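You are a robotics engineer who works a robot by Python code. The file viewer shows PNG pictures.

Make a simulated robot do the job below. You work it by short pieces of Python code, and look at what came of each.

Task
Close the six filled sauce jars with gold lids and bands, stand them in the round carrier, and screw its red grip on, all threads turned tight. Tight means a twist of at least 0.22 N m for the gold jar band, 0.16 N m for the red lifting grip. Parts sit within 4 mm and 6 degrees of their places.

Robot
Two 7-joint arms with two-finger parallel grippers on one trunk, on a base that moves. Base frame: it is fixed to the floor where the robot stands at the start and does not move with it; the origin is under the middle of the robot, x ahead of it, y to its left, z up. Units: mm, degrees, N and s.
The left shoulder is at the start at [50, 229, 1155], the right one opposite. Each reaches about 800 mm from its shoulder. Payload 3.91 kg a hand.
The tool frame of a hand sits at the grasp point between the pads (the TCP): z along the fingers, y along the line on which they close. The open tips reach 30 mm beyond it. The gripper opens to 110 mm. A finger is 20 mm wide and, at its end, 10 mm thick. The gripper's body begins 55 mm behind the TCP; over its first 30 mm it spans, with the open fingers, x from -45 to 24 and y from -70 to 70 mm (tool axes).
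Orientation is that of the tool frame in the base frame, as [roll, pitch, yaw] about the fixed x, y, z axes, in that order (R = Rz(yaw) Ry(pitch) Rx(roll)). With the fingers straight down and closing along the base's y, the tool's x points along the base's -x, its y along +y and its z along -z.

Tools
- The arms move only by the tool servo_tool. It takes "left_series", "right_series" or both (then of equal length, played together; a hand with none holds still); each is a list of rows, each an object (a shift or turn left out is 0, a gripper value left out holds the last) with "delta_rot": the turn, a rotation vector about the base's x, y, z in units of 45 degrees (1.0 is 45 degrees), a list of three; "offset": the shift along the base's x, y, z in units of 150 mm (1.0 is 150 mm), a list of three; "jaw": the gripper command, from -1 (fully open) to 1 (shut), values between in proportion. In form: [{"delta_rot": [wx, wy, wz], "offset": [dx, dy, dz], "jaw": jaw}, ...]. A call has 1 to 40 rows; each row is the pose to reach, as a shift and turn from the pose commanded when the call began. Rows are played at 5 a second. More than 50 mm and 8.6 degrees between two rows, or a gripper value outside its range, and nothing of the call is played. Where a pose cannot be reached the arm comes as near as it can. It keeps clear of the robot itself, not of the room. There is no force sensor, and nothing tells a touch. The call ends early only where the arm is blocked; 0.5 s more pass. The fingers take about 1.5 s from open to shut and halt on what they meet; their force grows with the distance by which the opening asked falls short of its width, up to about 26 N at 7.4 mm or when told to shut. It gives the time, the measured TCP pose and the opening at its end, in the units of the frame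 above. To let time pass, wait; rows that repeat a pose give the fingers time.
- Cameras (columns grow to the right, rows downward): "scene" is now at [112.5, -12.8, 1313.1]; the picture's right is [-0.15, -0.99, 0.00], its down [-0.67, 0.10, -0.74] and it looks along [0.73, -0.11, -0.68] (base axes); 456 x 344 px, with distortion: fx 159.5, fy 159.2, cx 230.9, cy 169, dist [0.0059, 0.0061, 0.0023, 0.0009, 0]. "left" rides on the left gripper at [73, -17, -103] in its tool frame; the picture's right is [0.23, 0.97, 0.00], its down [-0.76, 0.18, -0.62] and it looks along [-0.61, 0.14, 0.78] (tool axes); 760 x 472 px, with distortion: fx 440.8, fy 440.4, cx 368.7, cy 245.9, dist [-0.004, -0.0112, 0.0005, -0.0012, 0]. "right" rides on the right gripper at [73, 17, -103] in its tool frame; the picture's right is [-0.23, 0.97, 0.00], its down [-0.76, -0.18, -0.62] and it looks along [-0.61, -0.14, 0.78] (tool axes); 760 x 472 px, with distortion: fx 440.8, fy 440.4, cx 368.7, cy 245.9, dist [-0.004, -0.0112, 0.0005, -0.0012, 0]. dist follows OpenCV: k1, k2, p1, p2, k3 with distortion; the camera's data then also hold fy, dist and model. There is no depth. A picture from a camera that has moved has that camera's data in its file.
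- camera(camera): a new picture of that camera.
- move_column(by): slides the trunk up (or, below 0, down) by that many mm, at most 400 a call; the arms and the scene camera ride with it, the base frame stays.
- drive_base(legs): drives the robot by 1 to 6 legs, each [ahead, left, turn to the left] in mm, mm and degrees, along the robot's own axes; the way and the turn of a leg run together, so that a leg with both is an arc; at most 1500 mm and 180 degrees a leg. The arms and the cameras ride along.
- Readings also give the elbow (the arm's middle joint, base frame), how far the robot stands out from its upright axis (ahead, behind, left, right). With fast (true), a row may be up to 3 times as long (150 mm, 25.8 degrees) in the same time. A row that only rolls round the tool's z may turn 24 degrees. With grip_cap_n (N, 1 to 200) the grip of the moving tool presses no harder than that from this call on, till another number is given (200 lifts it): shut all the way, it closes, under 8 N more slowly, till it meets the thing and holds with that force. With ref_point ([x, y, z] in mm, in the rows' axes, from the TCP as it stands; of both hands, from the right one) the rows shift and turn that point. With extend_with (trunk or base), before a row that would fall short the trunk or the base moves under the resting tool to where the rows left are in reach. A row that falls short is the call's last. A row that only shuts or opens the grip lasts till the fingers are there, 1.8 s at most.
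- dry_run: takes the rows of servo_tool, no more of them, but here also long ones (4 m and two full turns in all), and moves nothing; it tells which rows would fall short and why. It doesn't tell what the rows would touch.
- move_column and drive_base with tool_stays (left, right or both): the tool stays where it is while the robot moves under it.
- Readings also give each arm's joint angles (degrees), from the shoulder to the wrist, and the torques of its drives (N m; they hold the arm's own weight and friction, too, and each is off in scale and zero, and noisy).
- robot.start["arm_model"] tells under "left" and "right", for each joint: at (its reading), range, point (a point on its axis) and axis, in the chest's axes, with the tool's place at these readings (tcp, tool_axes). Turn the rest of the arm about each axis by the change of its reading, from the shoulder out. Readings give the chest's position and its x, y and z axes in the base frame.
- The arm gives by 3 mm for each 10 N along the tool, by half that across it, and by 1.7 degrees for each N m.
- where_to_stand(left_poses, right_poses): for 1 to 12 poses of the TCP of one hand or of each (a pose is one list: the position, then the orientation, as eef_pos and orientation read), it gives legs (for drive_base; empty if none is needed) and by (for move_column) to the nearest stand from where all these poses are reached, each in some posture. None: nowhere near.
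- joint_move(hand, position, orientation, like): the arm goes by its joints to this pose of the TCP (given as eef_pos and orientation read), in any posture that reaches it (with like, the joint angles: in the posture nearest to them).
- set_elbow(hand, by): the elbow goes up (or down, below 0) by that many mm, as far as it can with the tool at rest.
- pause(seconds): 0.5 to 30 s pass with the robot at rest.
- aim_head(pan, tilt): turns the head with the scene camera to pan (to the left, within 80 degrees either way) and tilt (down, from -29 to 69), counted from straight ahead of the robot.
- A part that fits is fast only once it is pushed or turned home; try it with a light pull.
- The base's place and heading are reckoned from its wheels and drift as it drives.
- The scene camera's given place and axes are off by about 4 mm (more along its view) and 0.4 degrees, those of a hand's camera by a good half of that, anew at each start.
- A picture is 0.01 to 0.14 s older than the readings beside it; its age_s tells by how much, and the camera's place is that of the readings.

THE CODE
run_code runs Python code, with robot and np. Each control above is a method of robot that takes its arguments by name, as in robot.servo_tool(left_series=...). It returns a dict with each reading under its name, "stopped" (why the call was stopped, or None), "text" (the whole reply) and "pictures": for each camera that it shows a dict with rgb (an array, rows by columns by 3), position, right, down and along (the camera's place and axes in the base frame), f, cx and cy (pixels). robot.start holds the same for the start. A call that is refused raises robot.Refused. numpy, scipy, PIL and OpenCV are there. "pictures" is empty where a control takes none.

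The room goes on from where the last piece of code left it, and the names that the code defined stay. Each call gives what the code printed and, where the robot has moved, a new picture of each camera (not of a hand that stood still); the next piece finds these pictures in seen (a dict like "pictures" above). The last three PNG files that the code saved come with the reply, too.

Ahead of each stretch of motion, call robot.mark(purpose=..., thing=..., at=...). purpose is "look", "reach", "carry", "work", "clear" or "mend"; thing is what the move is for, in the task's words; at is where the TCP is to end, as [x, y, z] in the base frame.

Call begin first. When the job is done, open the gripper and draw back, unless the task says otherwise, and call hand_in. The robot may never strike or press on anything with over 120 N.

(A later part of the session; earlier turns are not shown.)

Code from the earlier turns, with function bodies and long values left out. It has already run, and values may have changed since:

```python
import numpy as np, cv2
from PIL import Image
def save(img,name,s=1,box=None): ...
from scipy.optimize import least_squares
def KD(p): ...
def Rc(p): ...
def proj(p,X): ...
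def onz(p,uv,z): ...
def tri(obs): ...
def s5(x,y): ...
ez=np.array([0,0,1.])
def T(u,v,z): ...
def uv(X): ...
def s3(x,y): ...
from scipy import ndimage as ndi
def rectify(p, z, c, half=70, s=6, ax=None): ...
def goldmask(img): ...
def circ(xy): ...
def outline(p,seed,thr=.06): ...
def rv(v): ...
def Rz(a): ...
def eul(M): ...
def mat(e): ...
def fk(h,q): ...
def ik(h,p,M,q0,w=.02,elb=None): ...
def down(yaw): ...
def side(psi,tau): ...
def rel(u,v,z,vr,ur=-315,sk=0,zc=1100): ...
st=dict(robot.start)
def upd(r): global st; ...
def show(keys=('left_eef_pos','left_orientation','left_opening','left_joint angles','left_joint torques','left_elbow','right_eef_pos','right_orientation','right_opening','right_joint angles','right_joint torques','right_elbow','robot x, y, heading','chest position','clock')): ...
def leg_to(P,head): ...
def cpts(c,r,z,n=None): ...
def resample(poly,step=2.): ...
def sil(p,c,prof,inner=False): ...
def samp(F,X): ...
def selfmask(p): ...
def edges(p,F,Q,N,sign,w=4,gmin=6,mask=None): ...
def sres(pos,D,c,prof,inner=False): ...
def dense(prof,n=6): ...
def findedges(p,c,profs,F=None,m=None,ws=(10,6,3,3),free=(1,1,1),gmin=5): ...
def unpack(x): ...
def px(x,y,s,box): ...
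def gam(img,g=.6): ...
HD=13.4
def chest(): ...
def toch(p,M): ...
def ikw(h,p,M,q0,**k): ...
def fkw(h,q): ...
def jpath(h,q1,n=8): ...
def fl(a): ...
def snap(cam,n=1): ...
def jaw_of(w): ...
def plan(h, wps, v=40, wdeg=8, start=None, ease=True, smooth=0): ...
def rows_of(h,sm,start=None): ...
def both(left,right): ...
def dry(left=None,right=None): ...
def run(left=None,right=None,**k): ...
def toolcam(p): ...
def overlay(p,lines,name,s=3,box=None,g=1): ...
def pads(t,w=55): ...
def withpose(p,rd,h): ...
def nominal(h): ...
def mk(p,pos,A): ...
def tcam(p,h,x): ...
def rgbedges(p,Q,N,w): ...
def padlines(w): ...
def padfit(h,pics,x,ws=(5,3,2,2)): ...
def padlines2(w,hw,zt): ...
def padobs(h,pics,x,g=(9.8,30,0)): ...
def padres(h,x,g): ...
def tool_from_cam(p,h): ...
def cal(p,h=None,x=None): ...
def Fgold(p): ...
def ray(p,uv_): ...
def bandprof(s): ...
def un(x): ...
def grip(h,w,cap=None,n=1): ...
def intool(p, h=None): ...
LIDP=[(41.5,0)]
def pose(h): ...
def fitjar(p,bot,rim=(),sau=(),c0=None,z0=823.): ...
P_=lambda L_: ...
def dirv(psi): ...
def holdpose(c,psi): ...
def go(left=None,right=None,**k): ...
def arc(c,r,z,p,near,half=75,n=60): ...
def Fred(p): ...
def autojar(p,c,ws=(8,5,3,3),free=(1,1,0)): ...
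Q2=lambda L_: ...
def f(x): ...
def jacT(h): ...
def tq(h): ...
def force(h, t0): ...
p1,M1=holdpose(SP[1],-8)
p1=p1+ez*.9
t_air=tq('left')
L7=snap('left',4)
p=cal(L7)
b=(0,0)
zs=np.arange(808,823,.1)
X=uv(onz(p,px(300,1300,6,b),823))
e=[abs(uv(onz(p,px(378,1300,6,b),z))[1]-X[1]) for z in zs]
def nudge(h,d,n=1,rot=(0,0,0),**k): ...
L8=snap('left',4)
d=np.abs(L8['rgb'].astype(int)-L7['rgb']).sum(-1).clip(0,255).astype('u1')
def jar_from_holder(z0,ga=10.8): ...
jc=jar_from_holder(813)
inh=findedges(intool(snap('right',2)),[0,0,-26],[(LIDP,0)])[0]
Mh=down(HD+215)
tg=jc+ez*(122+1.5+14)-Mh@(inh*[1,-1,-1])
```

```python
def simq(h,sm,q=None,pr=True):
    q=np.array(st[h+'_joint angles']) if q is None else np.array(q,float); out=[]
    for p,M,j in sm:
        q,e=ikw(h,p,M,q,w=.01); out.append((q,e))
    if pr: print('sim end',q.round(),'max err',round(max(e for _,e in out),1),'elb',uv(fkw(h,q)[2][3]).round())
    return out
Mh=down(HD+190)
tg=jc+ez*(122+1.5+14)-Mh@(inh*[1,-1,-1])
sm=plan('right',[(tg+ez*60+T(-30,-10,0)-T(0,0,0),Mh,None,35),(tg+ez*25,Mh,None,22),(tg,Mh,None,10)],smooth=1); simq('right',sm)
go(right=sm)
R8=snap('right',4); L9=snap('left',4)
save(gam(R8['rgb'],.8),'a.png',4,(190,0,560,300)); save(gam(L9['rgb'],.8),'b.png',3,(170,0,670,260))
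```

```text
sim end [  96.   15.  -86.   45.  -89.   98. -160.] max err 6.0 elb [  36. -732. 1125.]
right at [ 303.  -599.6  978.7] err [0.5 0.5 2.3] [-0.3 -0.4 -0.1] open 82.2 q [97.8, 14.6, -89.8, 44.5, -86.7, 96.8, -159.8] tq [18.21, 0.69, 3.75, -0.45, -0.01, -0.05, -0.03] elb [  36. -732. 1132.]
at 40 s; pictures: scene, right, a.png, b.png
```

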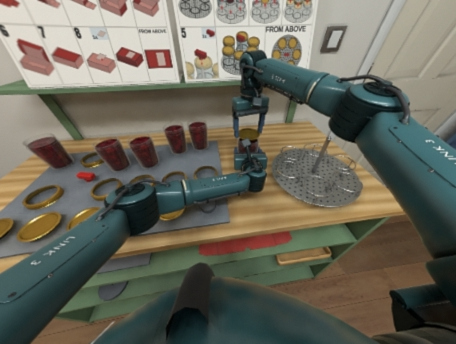

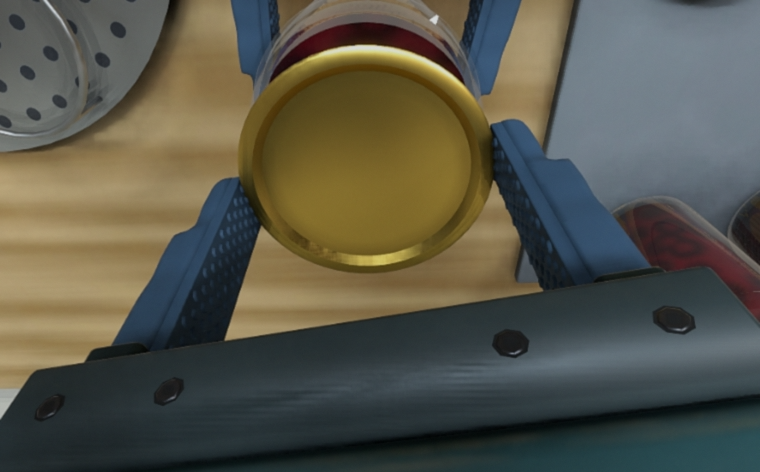

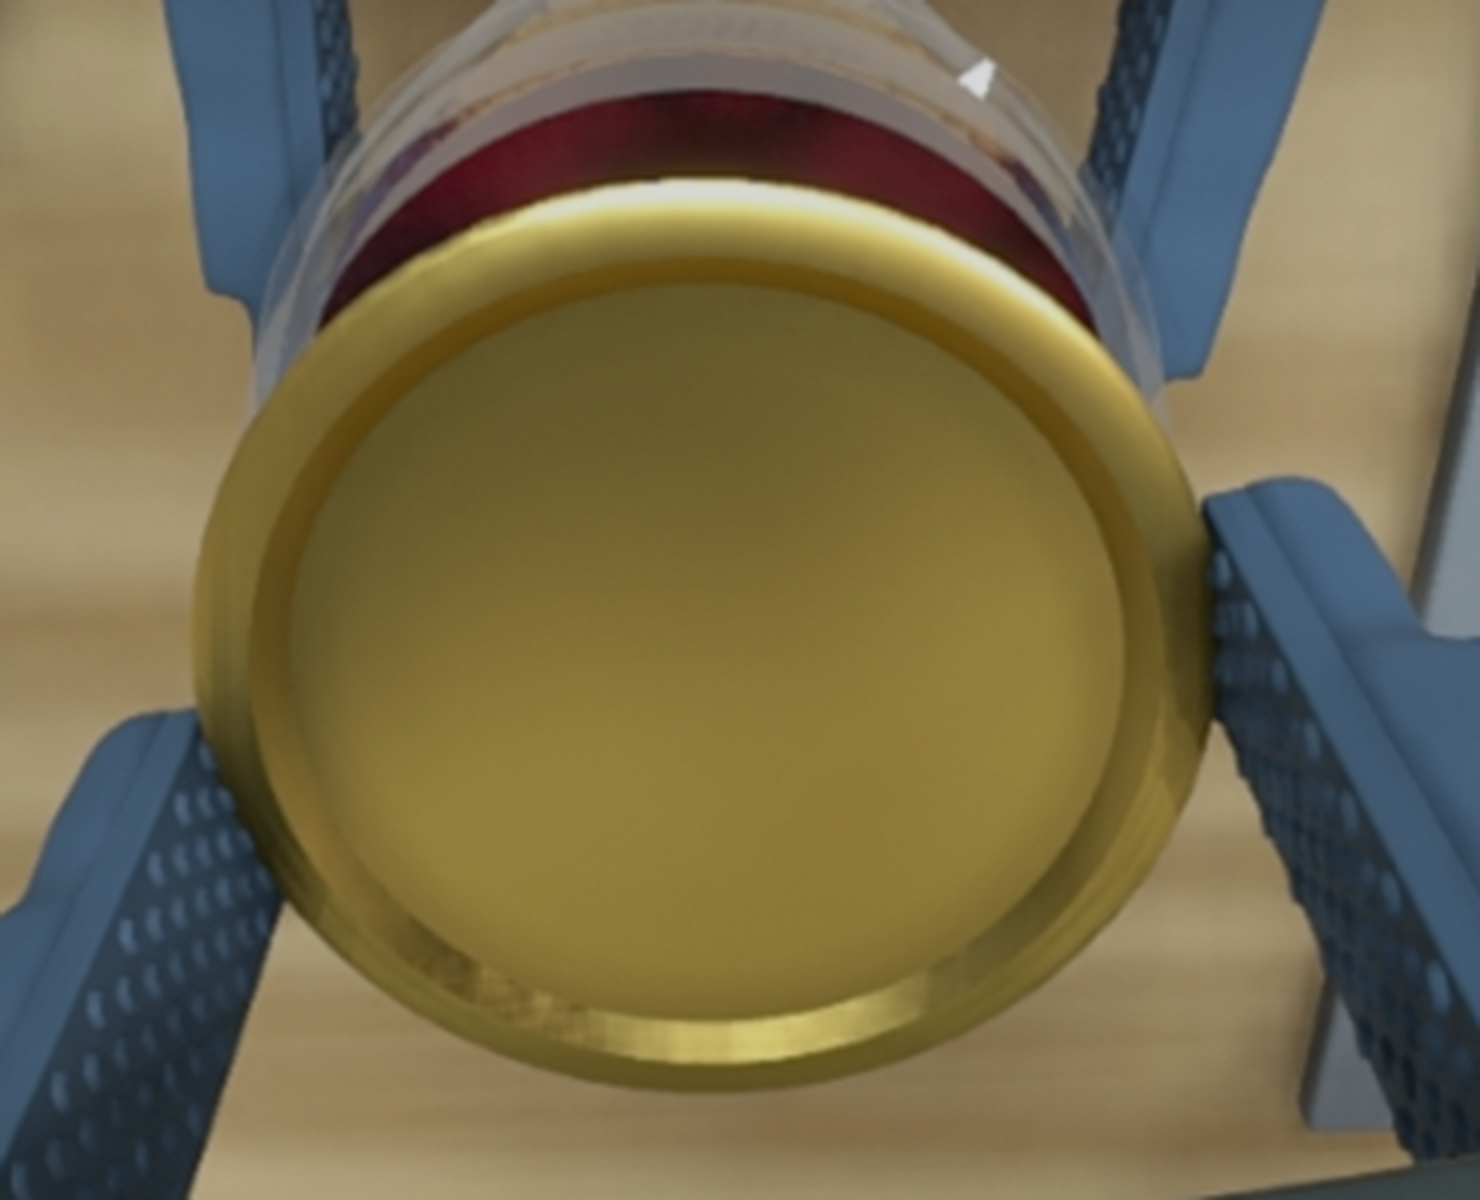

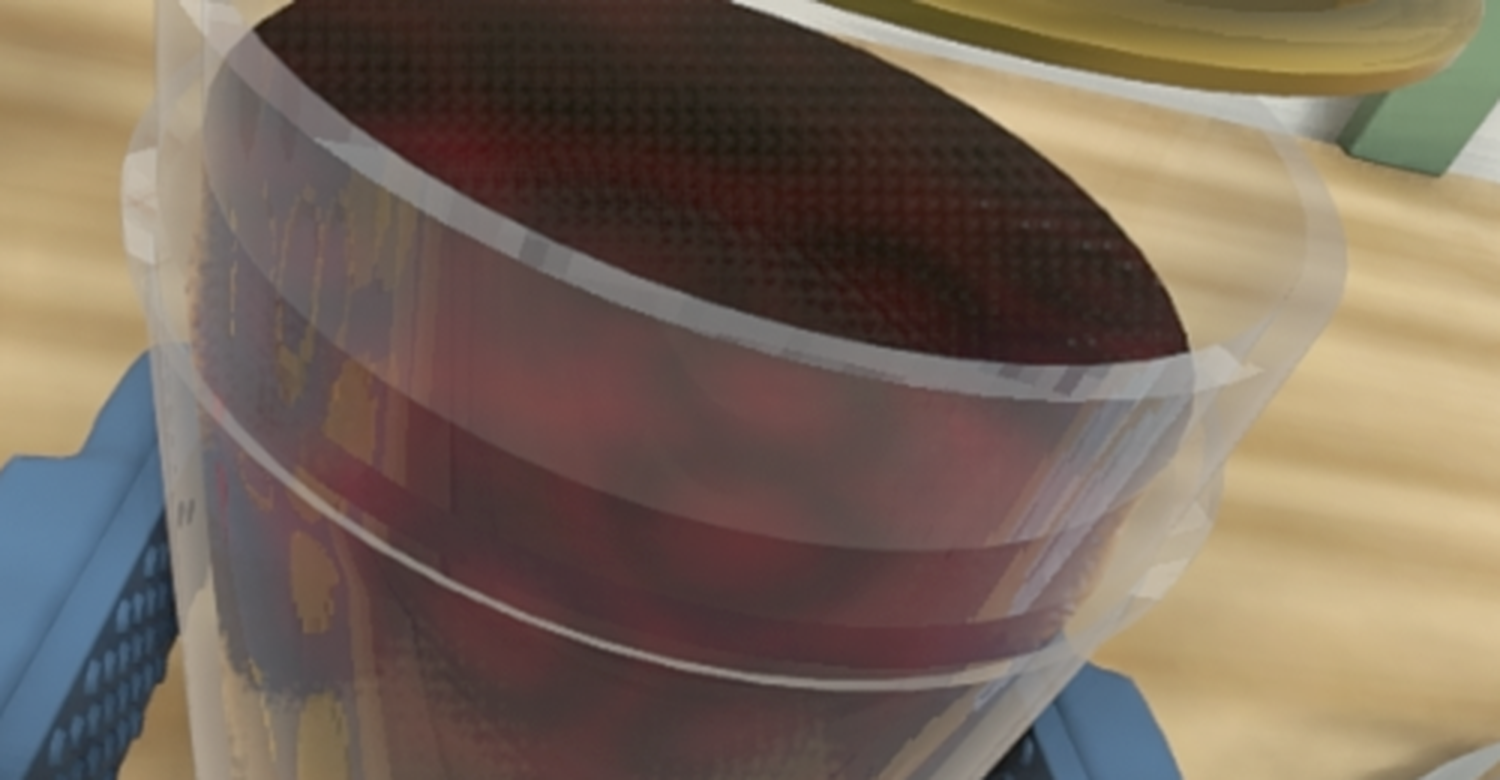

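```python
pR=intool(R8); G=Fred(pR)
lidc=findedges(pR,[0,0,-26],[(LIDP,0)])[0]; print('lid',lidc)
c=np.array([1,0,-44-122.])
for w in (8,4,3):
    E=edges(pR,G,*arc(c,38.4,122,pR,True,55),1,w,6); D=ray(pR,E)
    r=least_squares(lambda x:sres(pR['position'],D,[x[0],x[1],c[2]],[(x[2],122)]),[c[0],c[1],38.4],loss='cauchy',f_scale=.2); c[:2]=r.x[:2]
print('rim',r.x,len(E),np.median(np.abs(r.fun)))
for z in (-42,-44,-46):
  for rr in (38,38.4,38.8):
    r=least_squares(lambda x:sres(pR['position'],D,[x[0],x[1],z],[(rr,0)]),[0,0],loss='cauchy',f_scale=.2); print(z,rr,r.x,np.median(np.abs(r.fun)).round(3))
pL=cal(L9); GL=Fred(pL); c=jc.copy()
for w in (14,8,4,3):
    E1=edges(pL,GL,*arc(c,38.4,122,pL,True,60),1,w,6); E2=edges(pL,GL,*arc(c,37.9,108.3,pL,False,100),1,w,8)
    D1,D2=ray(pL,E1),ray(pL,E2)
    r=least_squares(lambda x:np.r_[sres(pL['position'],D1,x,[(38.4,122)]),sres(pL['position'],D2,x,[(37.9,108.3)])],c,loss='cauchy',f_scale=.2*w/3); c=r.x
print('left: jar',uv(c),len(E1),len(E2),np.median(np.abs(r.fun)),'in tool',pL['M_c'].T@(c+ez*65-pL['tcp_c']))
E3=np.array([px(x,y,3,(170,0)) for x,y in [(830,5),(950,42),(1080,70),(1200,90),(1300,96),(1400,88),(1460,58),(1481,15)]])
for rr in (41,41.5):
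    r=least_squares(lambda x:sres(pL['position'],ray(pL,E3),x,[(rr,0)]),c+ez*138); print('left: lid bottom edge - jar',uv(r.x)-uv(c+ez*122),r.fun.round(2))
pw=cal(R8); print('lid world by right',uv(pw['tcp_c']+pw['M_c']@(lidc*[1,-1,-1])))
overlay(pL,[(sil(pL,c,pr_),(0,255,0)) for pr_ in ([(38.4,122)],[(40.9,121.7)],[(37.9,108.3)])]+[(sil(pL,r.x,[(41.5,0)]),(255,0,0))],'b.png',3,(170,0,670,260),.8);
```

```text
lid [ -0.94   2.11 -32.87]
numpy/_core/fromnumeric.py:3860: RuntimeWarning: Mean of empty slice.
  return _methods._mean(a, axis=axis, dtype=dtype,
numpy/_core/_methods.py:144: RuntimeWarning: invalid value encountered in scalar divide
  ret = ret.dtype.type(ret / rcount)
rim [-11.37   3.57  38.4 ] 0 nan
-42 38 [0. 0.] nan
-42 38.4 [0. 0.] nan
-42 38.8 [0. 0.] nan
-44 38 [0. 0.] nan
-44 38.4 [0. 0.] nan
-44 38.8 [0. 0.] nan
-46 38 [0. 0.] nan
-46 38.4 [0. 0.] nan
-46 38.8 [0. 0.] nan
left: jar [ 297.65 -601.01  815.6 ] 46 37 0.06361330454486591 in tool [2.57 0.62 7.93]
left: lid bottom edge - jar [ 0.37  2.93 15.22] [-0.2   0.15  0.03  0.13  0.01 -0.04 -0.22  0.14]
left: lid bottom edge - jar [ 1.51  2.6  14.99] [-0.21  0.15  0.03  0.13  0.01 -0.04 -0.23  0.14]
lid world by right [ 304.17 -601.14  945.84]
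at 40 s; pictures: b.png
```

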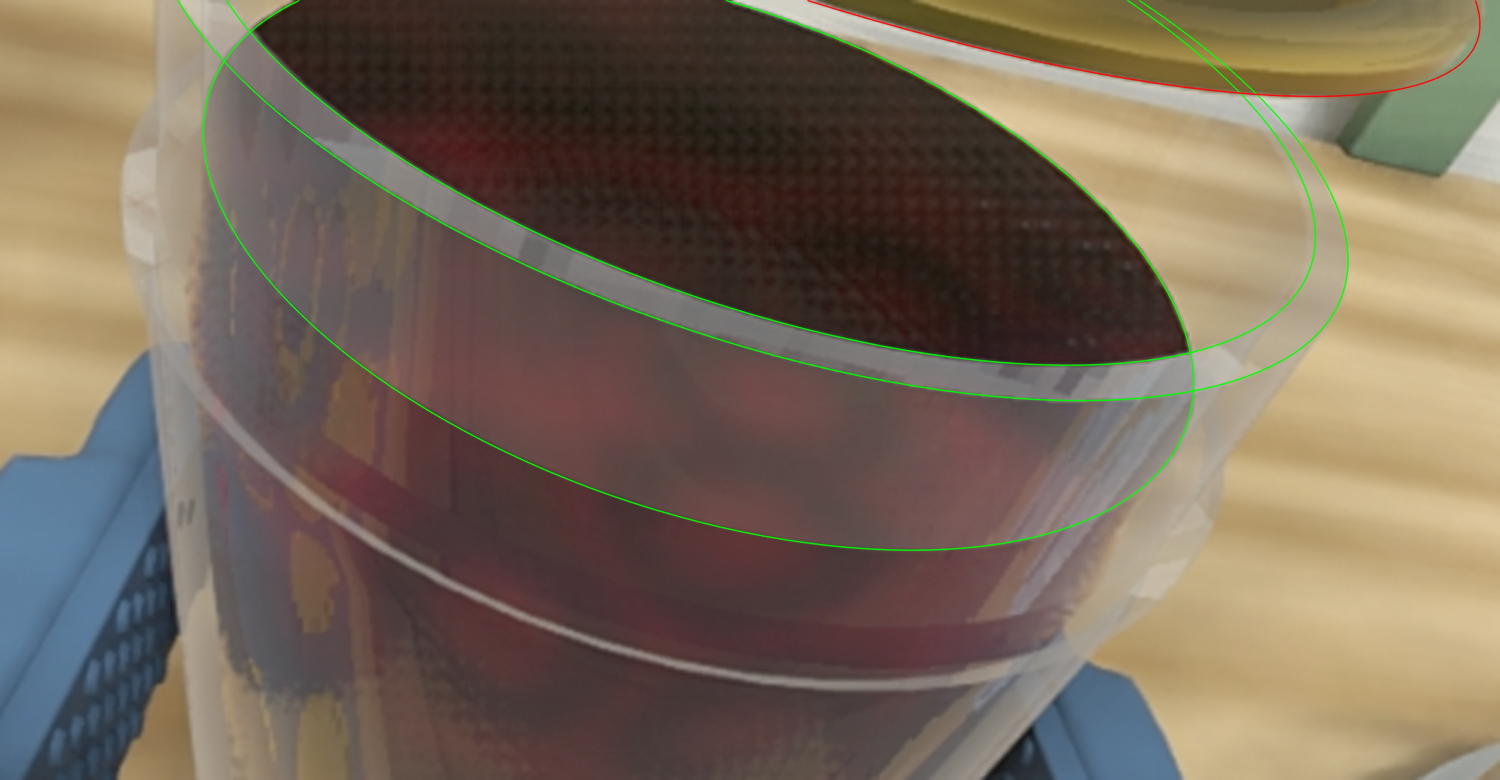

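```python
def fitcirc_rgb(p,c,prof,ws=(4,2.5,2.5),free=(1,1,1),inner=False,usemask=True):
    c=np.array(c,float); fr=np.array(free,bool); m=selfmask(p).astype(float)
    for w in ws:
        Q,N=resample(sil(p,c,prof,inner)); H,W=m.shape; k=(Q[:,0]>6)&(Q[:,0]<W-7)&(Q[:,1]>6)&(Q[:,1]<H-7)
        if usemask: k&=samp(m,Q)<.2
        E=rgbedges(p,Q[k],N[k],w); D=ray(p,E)
        def f(x): cc=c.copy(); cc[fr]=x; return sres(p['position'],D,cc,prof,inner)
        r=least_squares(f,c[fr],loss='cauchy',f_scale=.08*w); c[fr]=r.x
    return c,(len(E),round(float(np.median(np.abs(r.fun))),2))
lidc,e=fitcirc_rgb(pR,inh,LIDP); print(lidc,e)
E=np.array([px(x,y,4,(190,0)) for x,y in [(322,322),(400,218),(500,140),(600,101),(700,90),(800,102),(900,142),(1000,220),(1095,330)]]); D=ray(pR,E)
for z in (-41,-43,-45):
    r=least_squares(lambda x:sres(pR['position'],D,[x[0],x[1],z],[(38.4,0)]),[0,0]); print(z,r.x,r.fun.round(2))
r=least_squares(lambda x:sres(pR['position'],D,x,[(38.4,0)]),[0,0,-43]); print(r.x,r.fun.round(2))
overlay(pR,[(sil(pR,lidc,LIDP),(255,0,0)),(sil(pR,r.x,[(38.4,0)]),(0,255,0)),(sil(pR,r.x,[(40.9,0)]),(0,255,0))],'a.png',4,(190,0,560,300),.8);
```

```text
[  1.13   0.02 -25.73] (330, 0.01)
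-41 [ 5.9  -0.86] [-0.94 -0.48  0.25  0.59  0.61  0.48  0.01 -0.82 -0.53]
-43 [ 5.57 -0.78] [-0.78 -0.44  0.22  0.53  0.53  0.41 -0.03 -0.79 -0.36]
-45 [ 5.24 -0.69] [-0.61 -0.4   0.19  0.46  0.45  0.34 -0.07 -0.76 -0.18]
[  4.24  -0.43 -51.21] [-0.05 -0.24  0.1   0.25  0.2   0.11 -0.19 -0.64  0.43]
at 40 s; pictures: a.png
```

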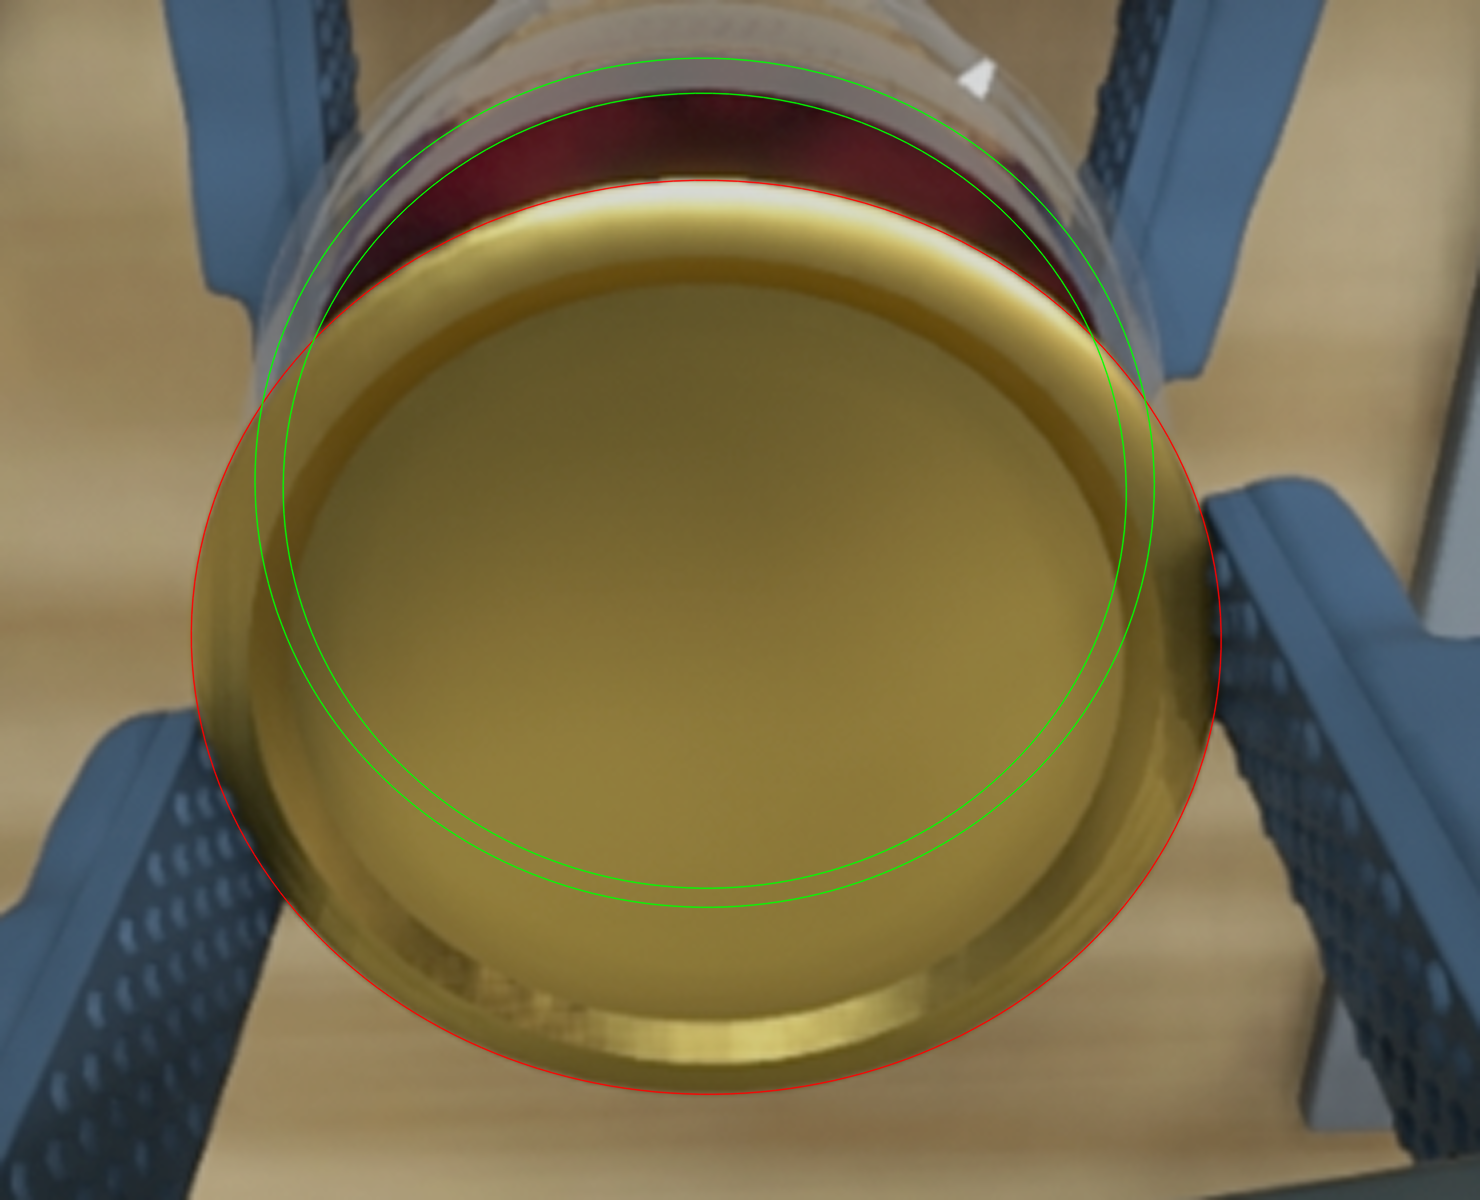

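```python
c=np.array([5.3,-.7,-43-122.])
for w in (3,2.5):
    E=edges(pR,G,*arc(c,38.4,122,pR,True,60),1,w,8); D=ray(pR,E)
    r=least_squares(lambda x:sres(pR['position'],D,[x[0],x[1],c[2]],[(x[2],122)]),[c[0],c[1],38.4],loss='cauchy',f_scale=.2); print(r.x,len(E),np.median(np.abs(r.fun)))
DR=D
for z in (-41,-42,-43):
    r=least_squares(lambda x:sres(pR['position'],D,[x[0],x[1],z],[(x[2],0)]),[5,0,38],loss='cauchy',f_scale=.2); print(z,r.x)
    r=least_squares(lambda x:sres(pR['position'],D,[x[0],x[1],z],[(38.2,0)]),[5,0],loss='cauchy',f_scale=.2); print('   r=38.2',r.x,np.median(np.abs(r.fun)))
# left camera: scale from the jar being centred between the pads
for s in (.96,.98,1,1.02):
    r=least_squares(lambda x:np.r_[sres(pL['position'],D1,x,[(38.4*s,0)]),sres(pL['position'],D2,x,[(37.9*s,-13.7*s)])],jc+ez*122,loss='cauchy',f_scale=.2); print(s,uv(r.x),pL['M_c'].T@(r.x-ez*57-pL['tcp_c']))
print(uv(pw['tcp_c']),uv(R8['tcp']),uv(pL['tcp_c']),uv(L9['tcp']))
```

```text
[ 6.49 -1.11 37.87] 55 0.04020851211410559
[ 6.25 -1.03 38.02] 49 0.03940095330405313
-41 [ 7.18 -1.26 37.48]
   r=38.2 [ 6.39 -1.04] 0.040632451778556344
-42 [ 6.72 -1.15 37.75]
   r=38.2 [ 6.22 -1.01] 0.019119925520328707
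-43 [ 6.25 -1.03 38.02]
   r=38.2 [ 6.05 -0.98] 0.0305087968214508
0.96 [ 293.95 -599.81  938.97] [ 3.13 -0.04  3.9 ]
0.98 [ 295.8  -600.41  938.28] [2.85 0.29 5.92]
1 [ 297.65 -601.01  937.6 ] [2.57 0.62 7.93]
1.02 [ 299.51 -601.61  936.92] [2.29 0.96 9.95]
[ 302.68 -599.01  978.69] [ 303.3 -600.1  978.7] [ 289.53 -599.25  879.69] [ 290.28 -598.65  878.7 ]
at 40 s; pictures: none, as the robot has not moved
```

```python
RIN=38.0
def Mup(): return pose('right')[1]@np.diag([1,-1,-1.])
def rim_right(p,c,zfix=True,half=60,ws=(6,3,2.5)):
    G=Fred(p); c=np.array(c,float)
    for w in ws:
        E=edges(p,G,*arc(c,RIN,0,p,True,half),1,w,8); D=ray(p,E)
        r=least_squares(lambda x:sres(p['position'],D,[x[0],x[1],c[2]],[(RIN,0)]),c[:2],loss='cauchy',f_scale=.07*w); c[:2]=r.x
    return c,(len(E),round(float(np.median(np.abs(r.fun))),2))
def rim_left(pL,c,ws=(16,8,4,3),sauce=True):
    GL=Fred(pL); c=np.array(c,float)
    for w in ws:
        E1=edges(pL,GL,*arc(c,RIN,0,pL,True,60),1,w,6); E2=edges(pL,GL,*arc(c,37.5,-13.6,pL,False,100),1,w,8); D1,D2=ray(pL,E1),ray(pL,E2)
        r=least_squares(lambda x:np.r_[sres(pL['position'],D1,x,[(RIN,0)]),sres(pL['position'],D2,x,[(37.5,-13.6)])],c,loss='cauchy',f_scale=.07*w); c=r.x
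    return c,(len(E1),len(E2),round(float(np.median(np.abs(r.fun))),2))
rimL,e=rim_left(pL,T(296.7,-600.7,937.9)); print(uv(rimL),e)
d=Mup()@np.array([5.1,-1.0,0]); d[2]=0
upd(robot.servo_tool(right_series=[{'offset':fl((d*a-ez*b_)/150)} for a,b_ in [(.6,3),(1,7),(1,10),(1,11)]]))
R9=snap('right',3); L10=snap('left',3); tr0=tq('right'); print(uv(pose('right')[0]),tr0)
pR=intool(R9); print(fitcirc_rgb(pR,lidc,LIDP))
Image.fromarray(overlay(pR,[(sil(pR,[1.1,0,-31.5],[(r_,0)]),(0,255,0)) for r_ in (38,40.5)],None,4,(190,0,560,200),.8)).save('a.png'); save(gam(L10['rgb'],.8),'b.png',3,(170,0,670,260))
```

```text
[ 296.57 -600.66  938.04] (46, 37, 0.07)
[ 296.64 -598.9   968.28] [17.74  0.92  4.18 -0.19 -0.05 -0.07  0.01]
(array([  1.05,   0.05, -25.81]), (311, 0.06))
at 41 s; pictures: scene, right, a.png, b.png
```

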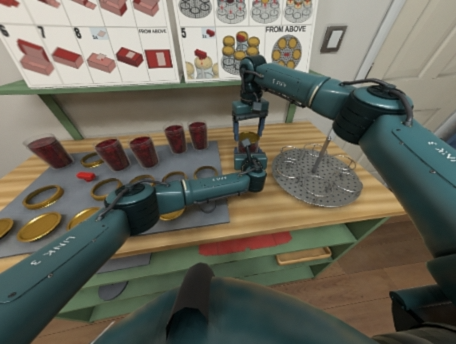

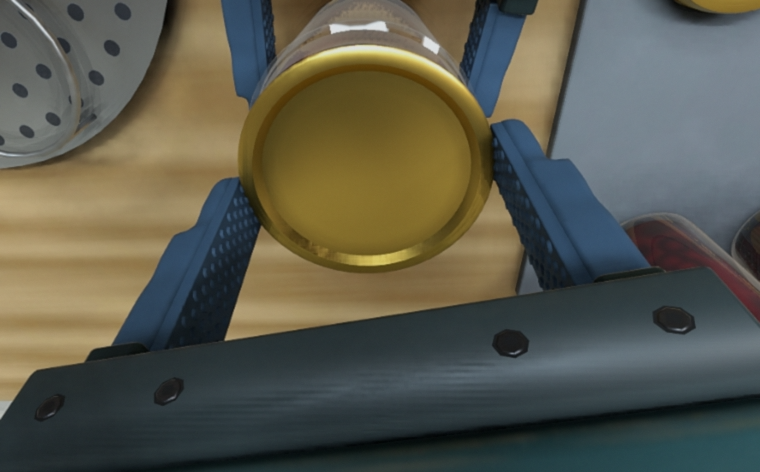

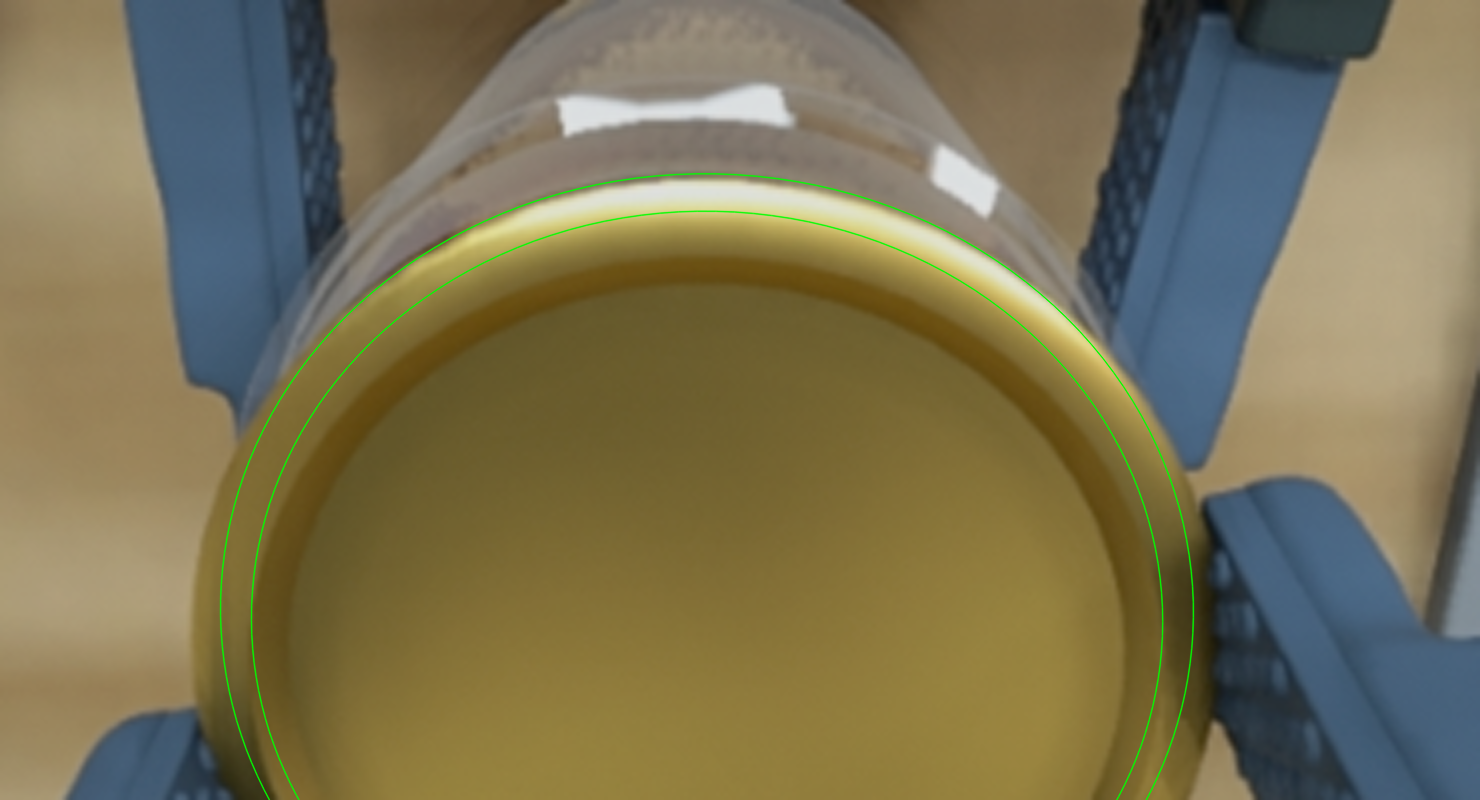

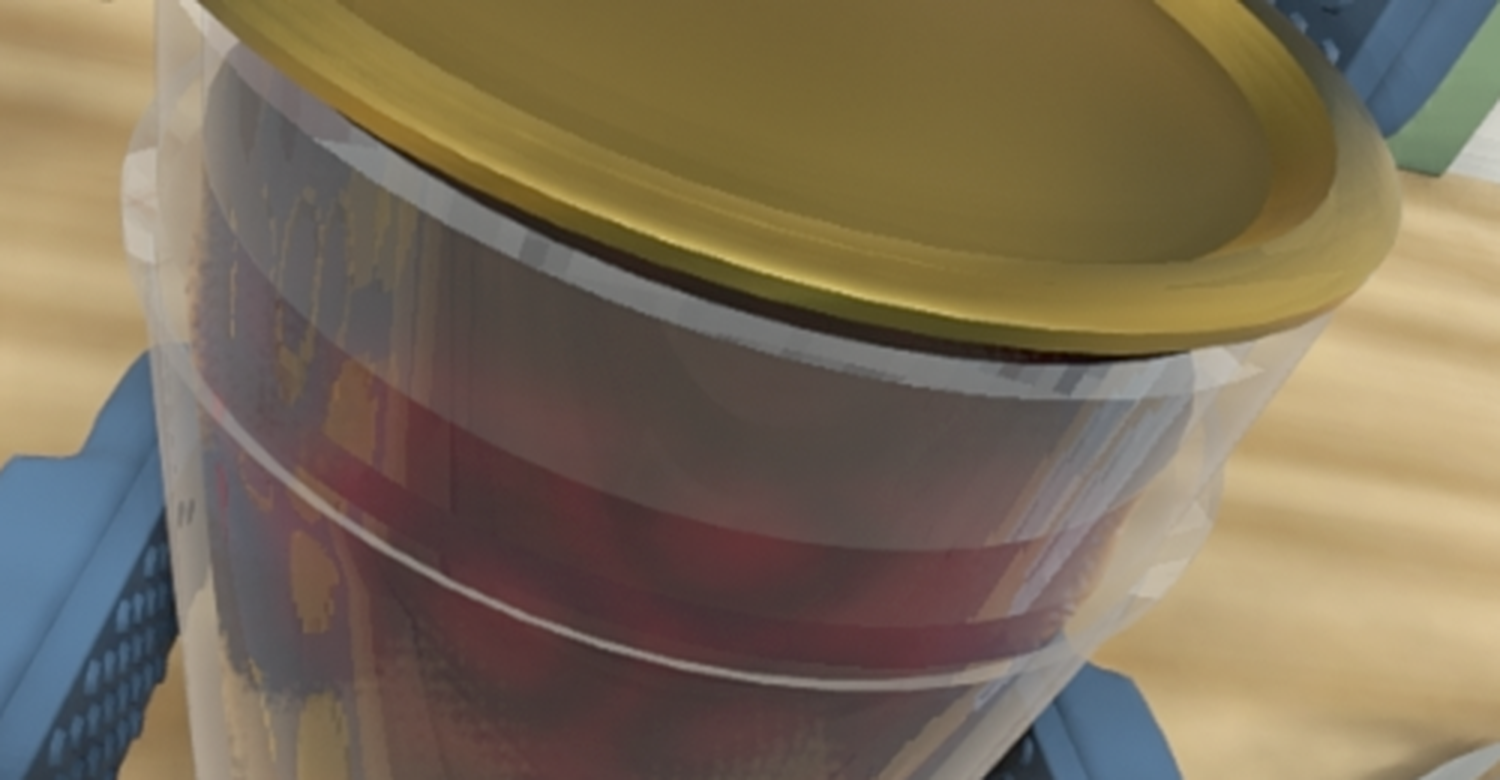

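```python
def lid_left(pL,c,ws=(14,8,4,3),prof=((41.3,0),(41.5,.8),(41.0,2.0))):
    F=Fgold(pL); c=np.array(c,float); prof=dense(prof,2); m=selfmask(pL)
    for w in ws:
        Q,N=resample(sil(pL,c,prof),4); E=edges(pL,F,Q,N,-1,w,4,m); D=ray(pL,E)
        r=least_squares(lambda x:sres(pL['position'],D,x,prof),c,loss='cauchy',f_scale=.07*w); c=r.x
    return c,(len(E),round(float(np.median(np.abs(r.fun))),2)),E
pL2=cal(L10); c,e,E=lid_left(pL2,rimL+ez*4.5); print(uv(c)-uv(rimL),e)
overlay(pL2,[(sil(pL2,c,[(41.3,0),(41.5,.8),(41,2)]),(255,0,0)),(sil(pL2,rimL,[(RIN,0)]),(0,255,0))]+[(np.array([q,q+.3]),(0,0,255)) for q in E],'b.png',3,(170,0,670,260),.8);
```

```text
[-4.93  3.97  7.05] (99, 0.11)
at 41 s; pictures: b.png
```

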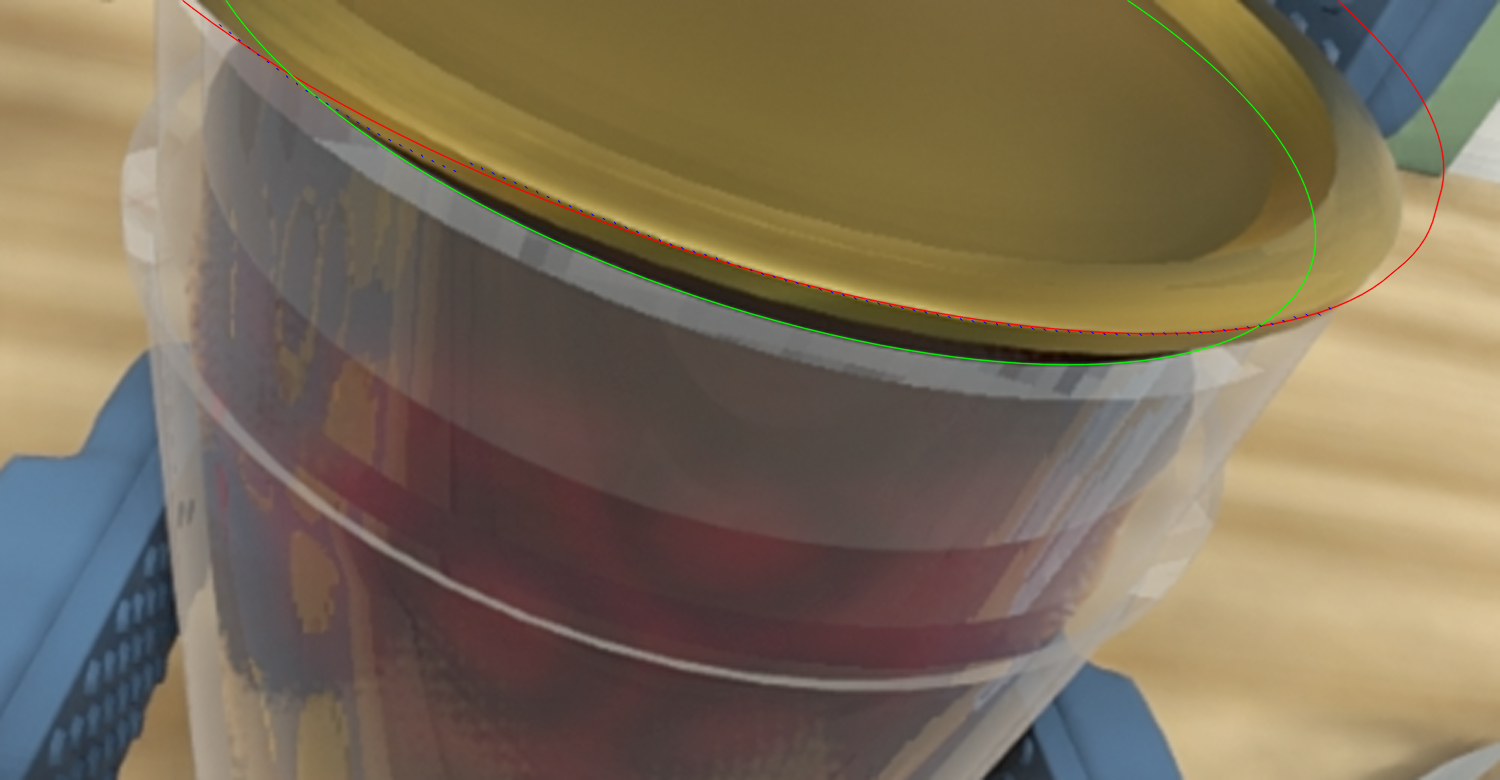

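```python
def Fchroma(p):
    f=ndi.gaussian_filter(p['rgb'].astype(float),(.5,.5,0)); return 400*(f[...,1]-f[...,2])/(f.sum(-1)+20)
def gold_fit(p,c,prof,ws=(14,8,4,3),free=(1,1,1),step=4,gmin=4,keep=None):
    F=Fchroma(p); c=np.array(c,float); prof=dense(prof,2); m=selfmask(p); fr=np.array(free,bool)
    for w in ws:
        Q,N=resample(sil(p,c,prof),step)
        if keep: k=keep(Q); Q,N=Q[k],N[k]
        E=edges(p,F,Q,N,-1,w,gmin,m); D=ray(p,E)
        def f(x): cc=c.copy(); cc[fr]=x; return sres(p['position'],D,cc,prof)
        r=least_squares(f,c[fr],loss='cauchy',f_scale=.07*w); c[fr]=r.x
    return c,(len(E),round(float(np.median(np.abs(r.fun))),2)),E
LIDL=[(41.4,0),(41.4,1.5),(40,2.6)]
c,e,E=gold_fit(pL2,rimL+ez*4.5,LIDL); print(uv(c)-uv(rimL),e)
def dots(E): return [(np.array([q,q+.4]),(0,0,255)) for q in E]
overlay(pL2,[(sil(pL2,c,LIDL),(255,0,0)),(sil(pL2,rimL,[(RIN,0)]),(0,255,0))]+dots(E),'b.png',3,(170,0,670,260),.8);
```

```text
[1.1  0.37 2.14] (107, 0.09)
at 41 s; pictures: b.png
```

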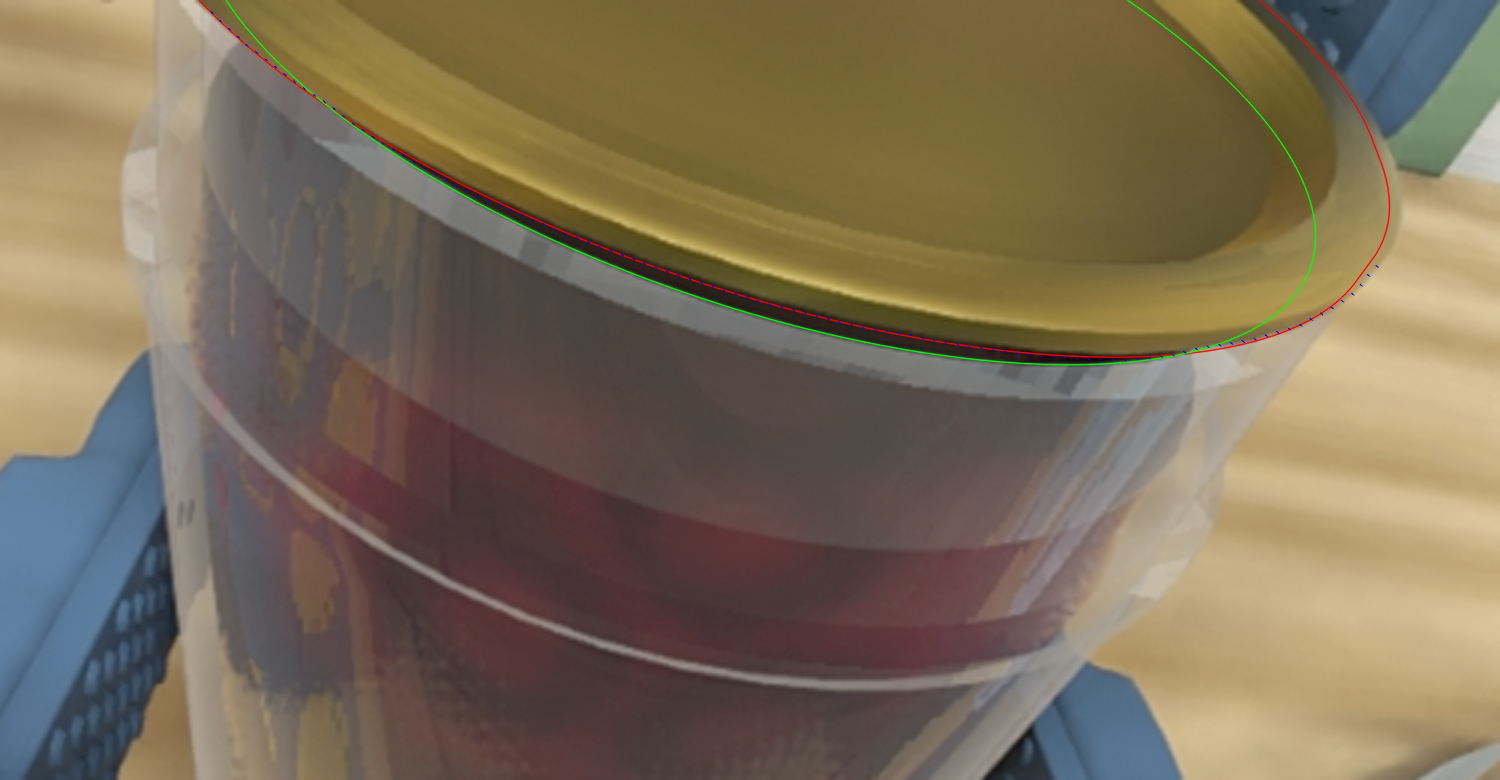

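```python
nudge('right',[0,0,-4.5],2); print(force('right',tr0))
R10=snap('right',3); L11=snap('left',3); print(fitcirc_rgb(intool(R10),lidc,LIDP))
pL3=mk(L11,pL['position'],Rc(pL)); c,e,E=gold_fit(pL3,rimL,LIDL); print(uv(c)-uv(rimL),e)
overlay(pL3,[(sil(pL3,rimL,[(40.5,0)]),(0,255,0))]+dots(E),'b.png',3,(170,0,670,260),.8);
```

```text
right at [ 296.8 -599.1  965.3] eul [-179.7    0.3 -156.7] open 82.2 q7 -157.5 tq [15.93, 0.85, 3.48, -0.21, -0.11, 0.11, 0.0]
[0.63 0.56 2.9 ]
(array([  1.01,   0.09, -25.95]), (311, 0.07))
[-0.26  0.68  0.06] (115, 0.04)
at 42 s; pictures: scene, right, b.png
```

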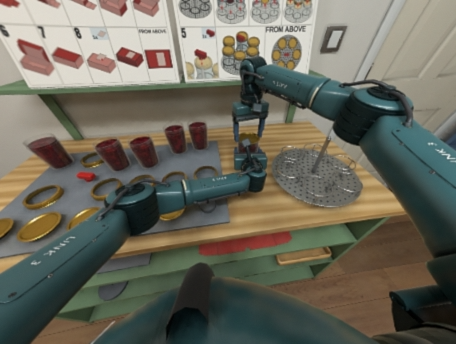

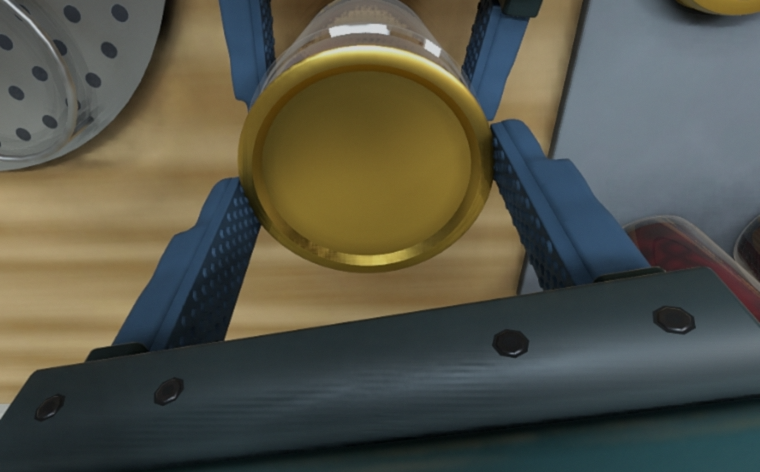

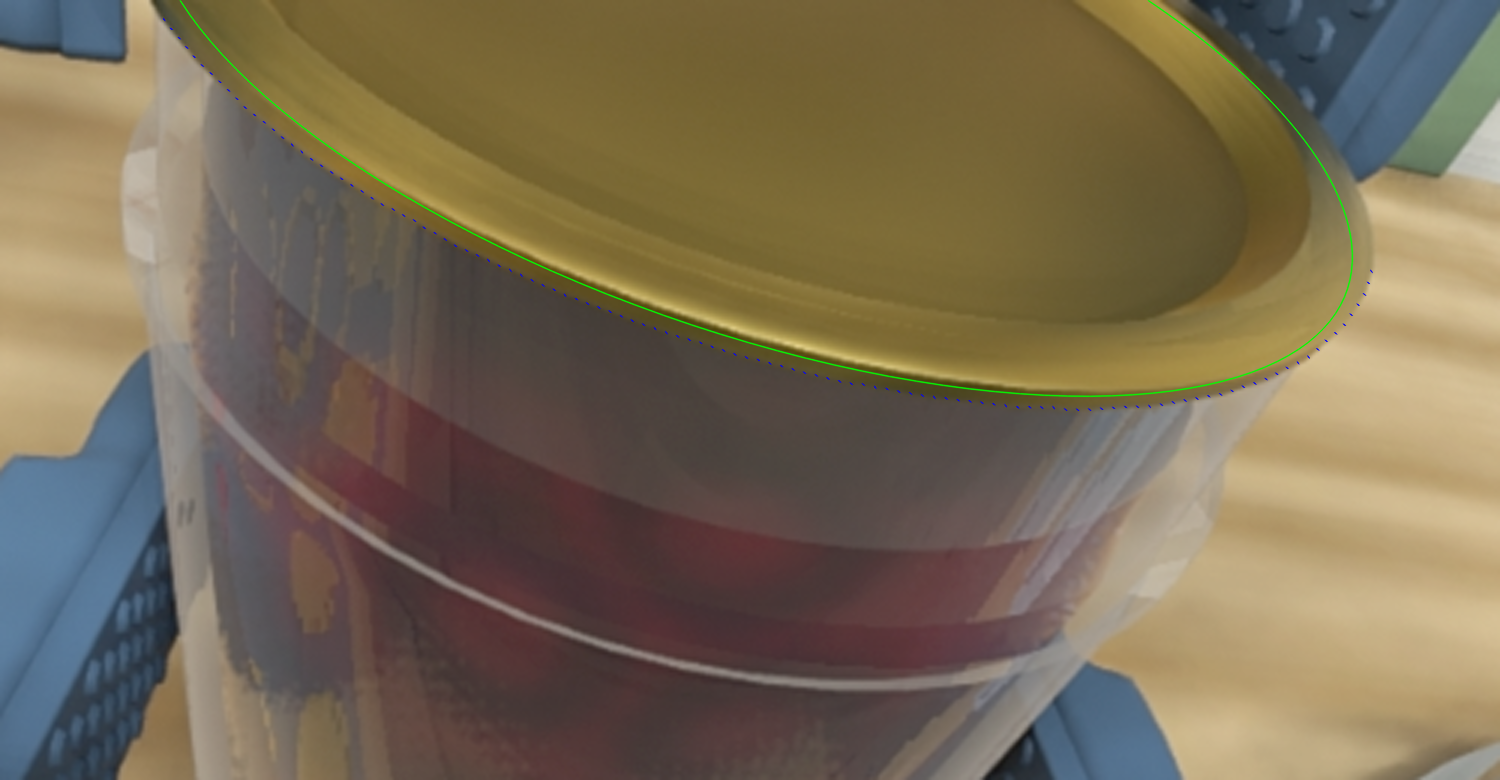

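```python
bd=T(230,-429,823); Mb=down(HD+95)
robot.mark(purpose='clear',thing='first gold lid',at=fl(pose('right')[0]+ez*40))
grip('right',96)
L12=snap('left',3); c,e,E=gold_fit(mk(L12,pL['position'],Rc(pL)),rimL,LIDL); print('lid after release',uv(c)-uv(rimL),e)
robot.mark(purpose='reach',thing='first gold band',at=fl(bd+ez*32))
p0,M0=pose('right')
sm=plan('right',[(p0+ez*35,None,96,18),(T(245,-460,1005),down(HD+115),104),(bd+ez*100,Mb,104,30)],smooth=1); simq('right',sm)
go(right=sm)
R11=snap('right',4); p=cal(R11)
shape=np.array([44.5,43.7,18.6,36.85,44.5]); BP=list(zip(bandprof(shape),(0,1)))
c,Ds,res=findedges(p,bd,BP,F=Fchroma(p)); print(uv(c),len(res),np.median(np.abs(res)))
overlay(p,[(sil(p,c,pr_,i),(255,0,0)) for pr_,i in BP],'a.png',3,(190,0,560,300),.8);
```

```text
right opening 96.0 tq [18.66, -0.09, 4.21, -0.3, 0.01, 0.05, -0.01]
lid after release [-0.27  0.57  0.07] (115, 0.04)
sim end [ 94.   2. -93.  58. -85.  90. -40.] max err 0.0 elb [  42. -664. 1111.]
right at [ 230.  -428.5  923.2] err [-0.1  0.5  0.2] [-0.3  0.2 -0.1] open 104.0 q [93.8, 1.7, -92.3, 56.7, -85.6, 90.7, -40.0] tq [16.78, 0.41, 4.75, -0.76, -0.04, -0.05, -0.07] elb [  42. -660. 1111.]
[ 228.49 -430.36  826.63] 503 0.17394842571402336
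at 46 s; pictures: scene, right, a.png
```

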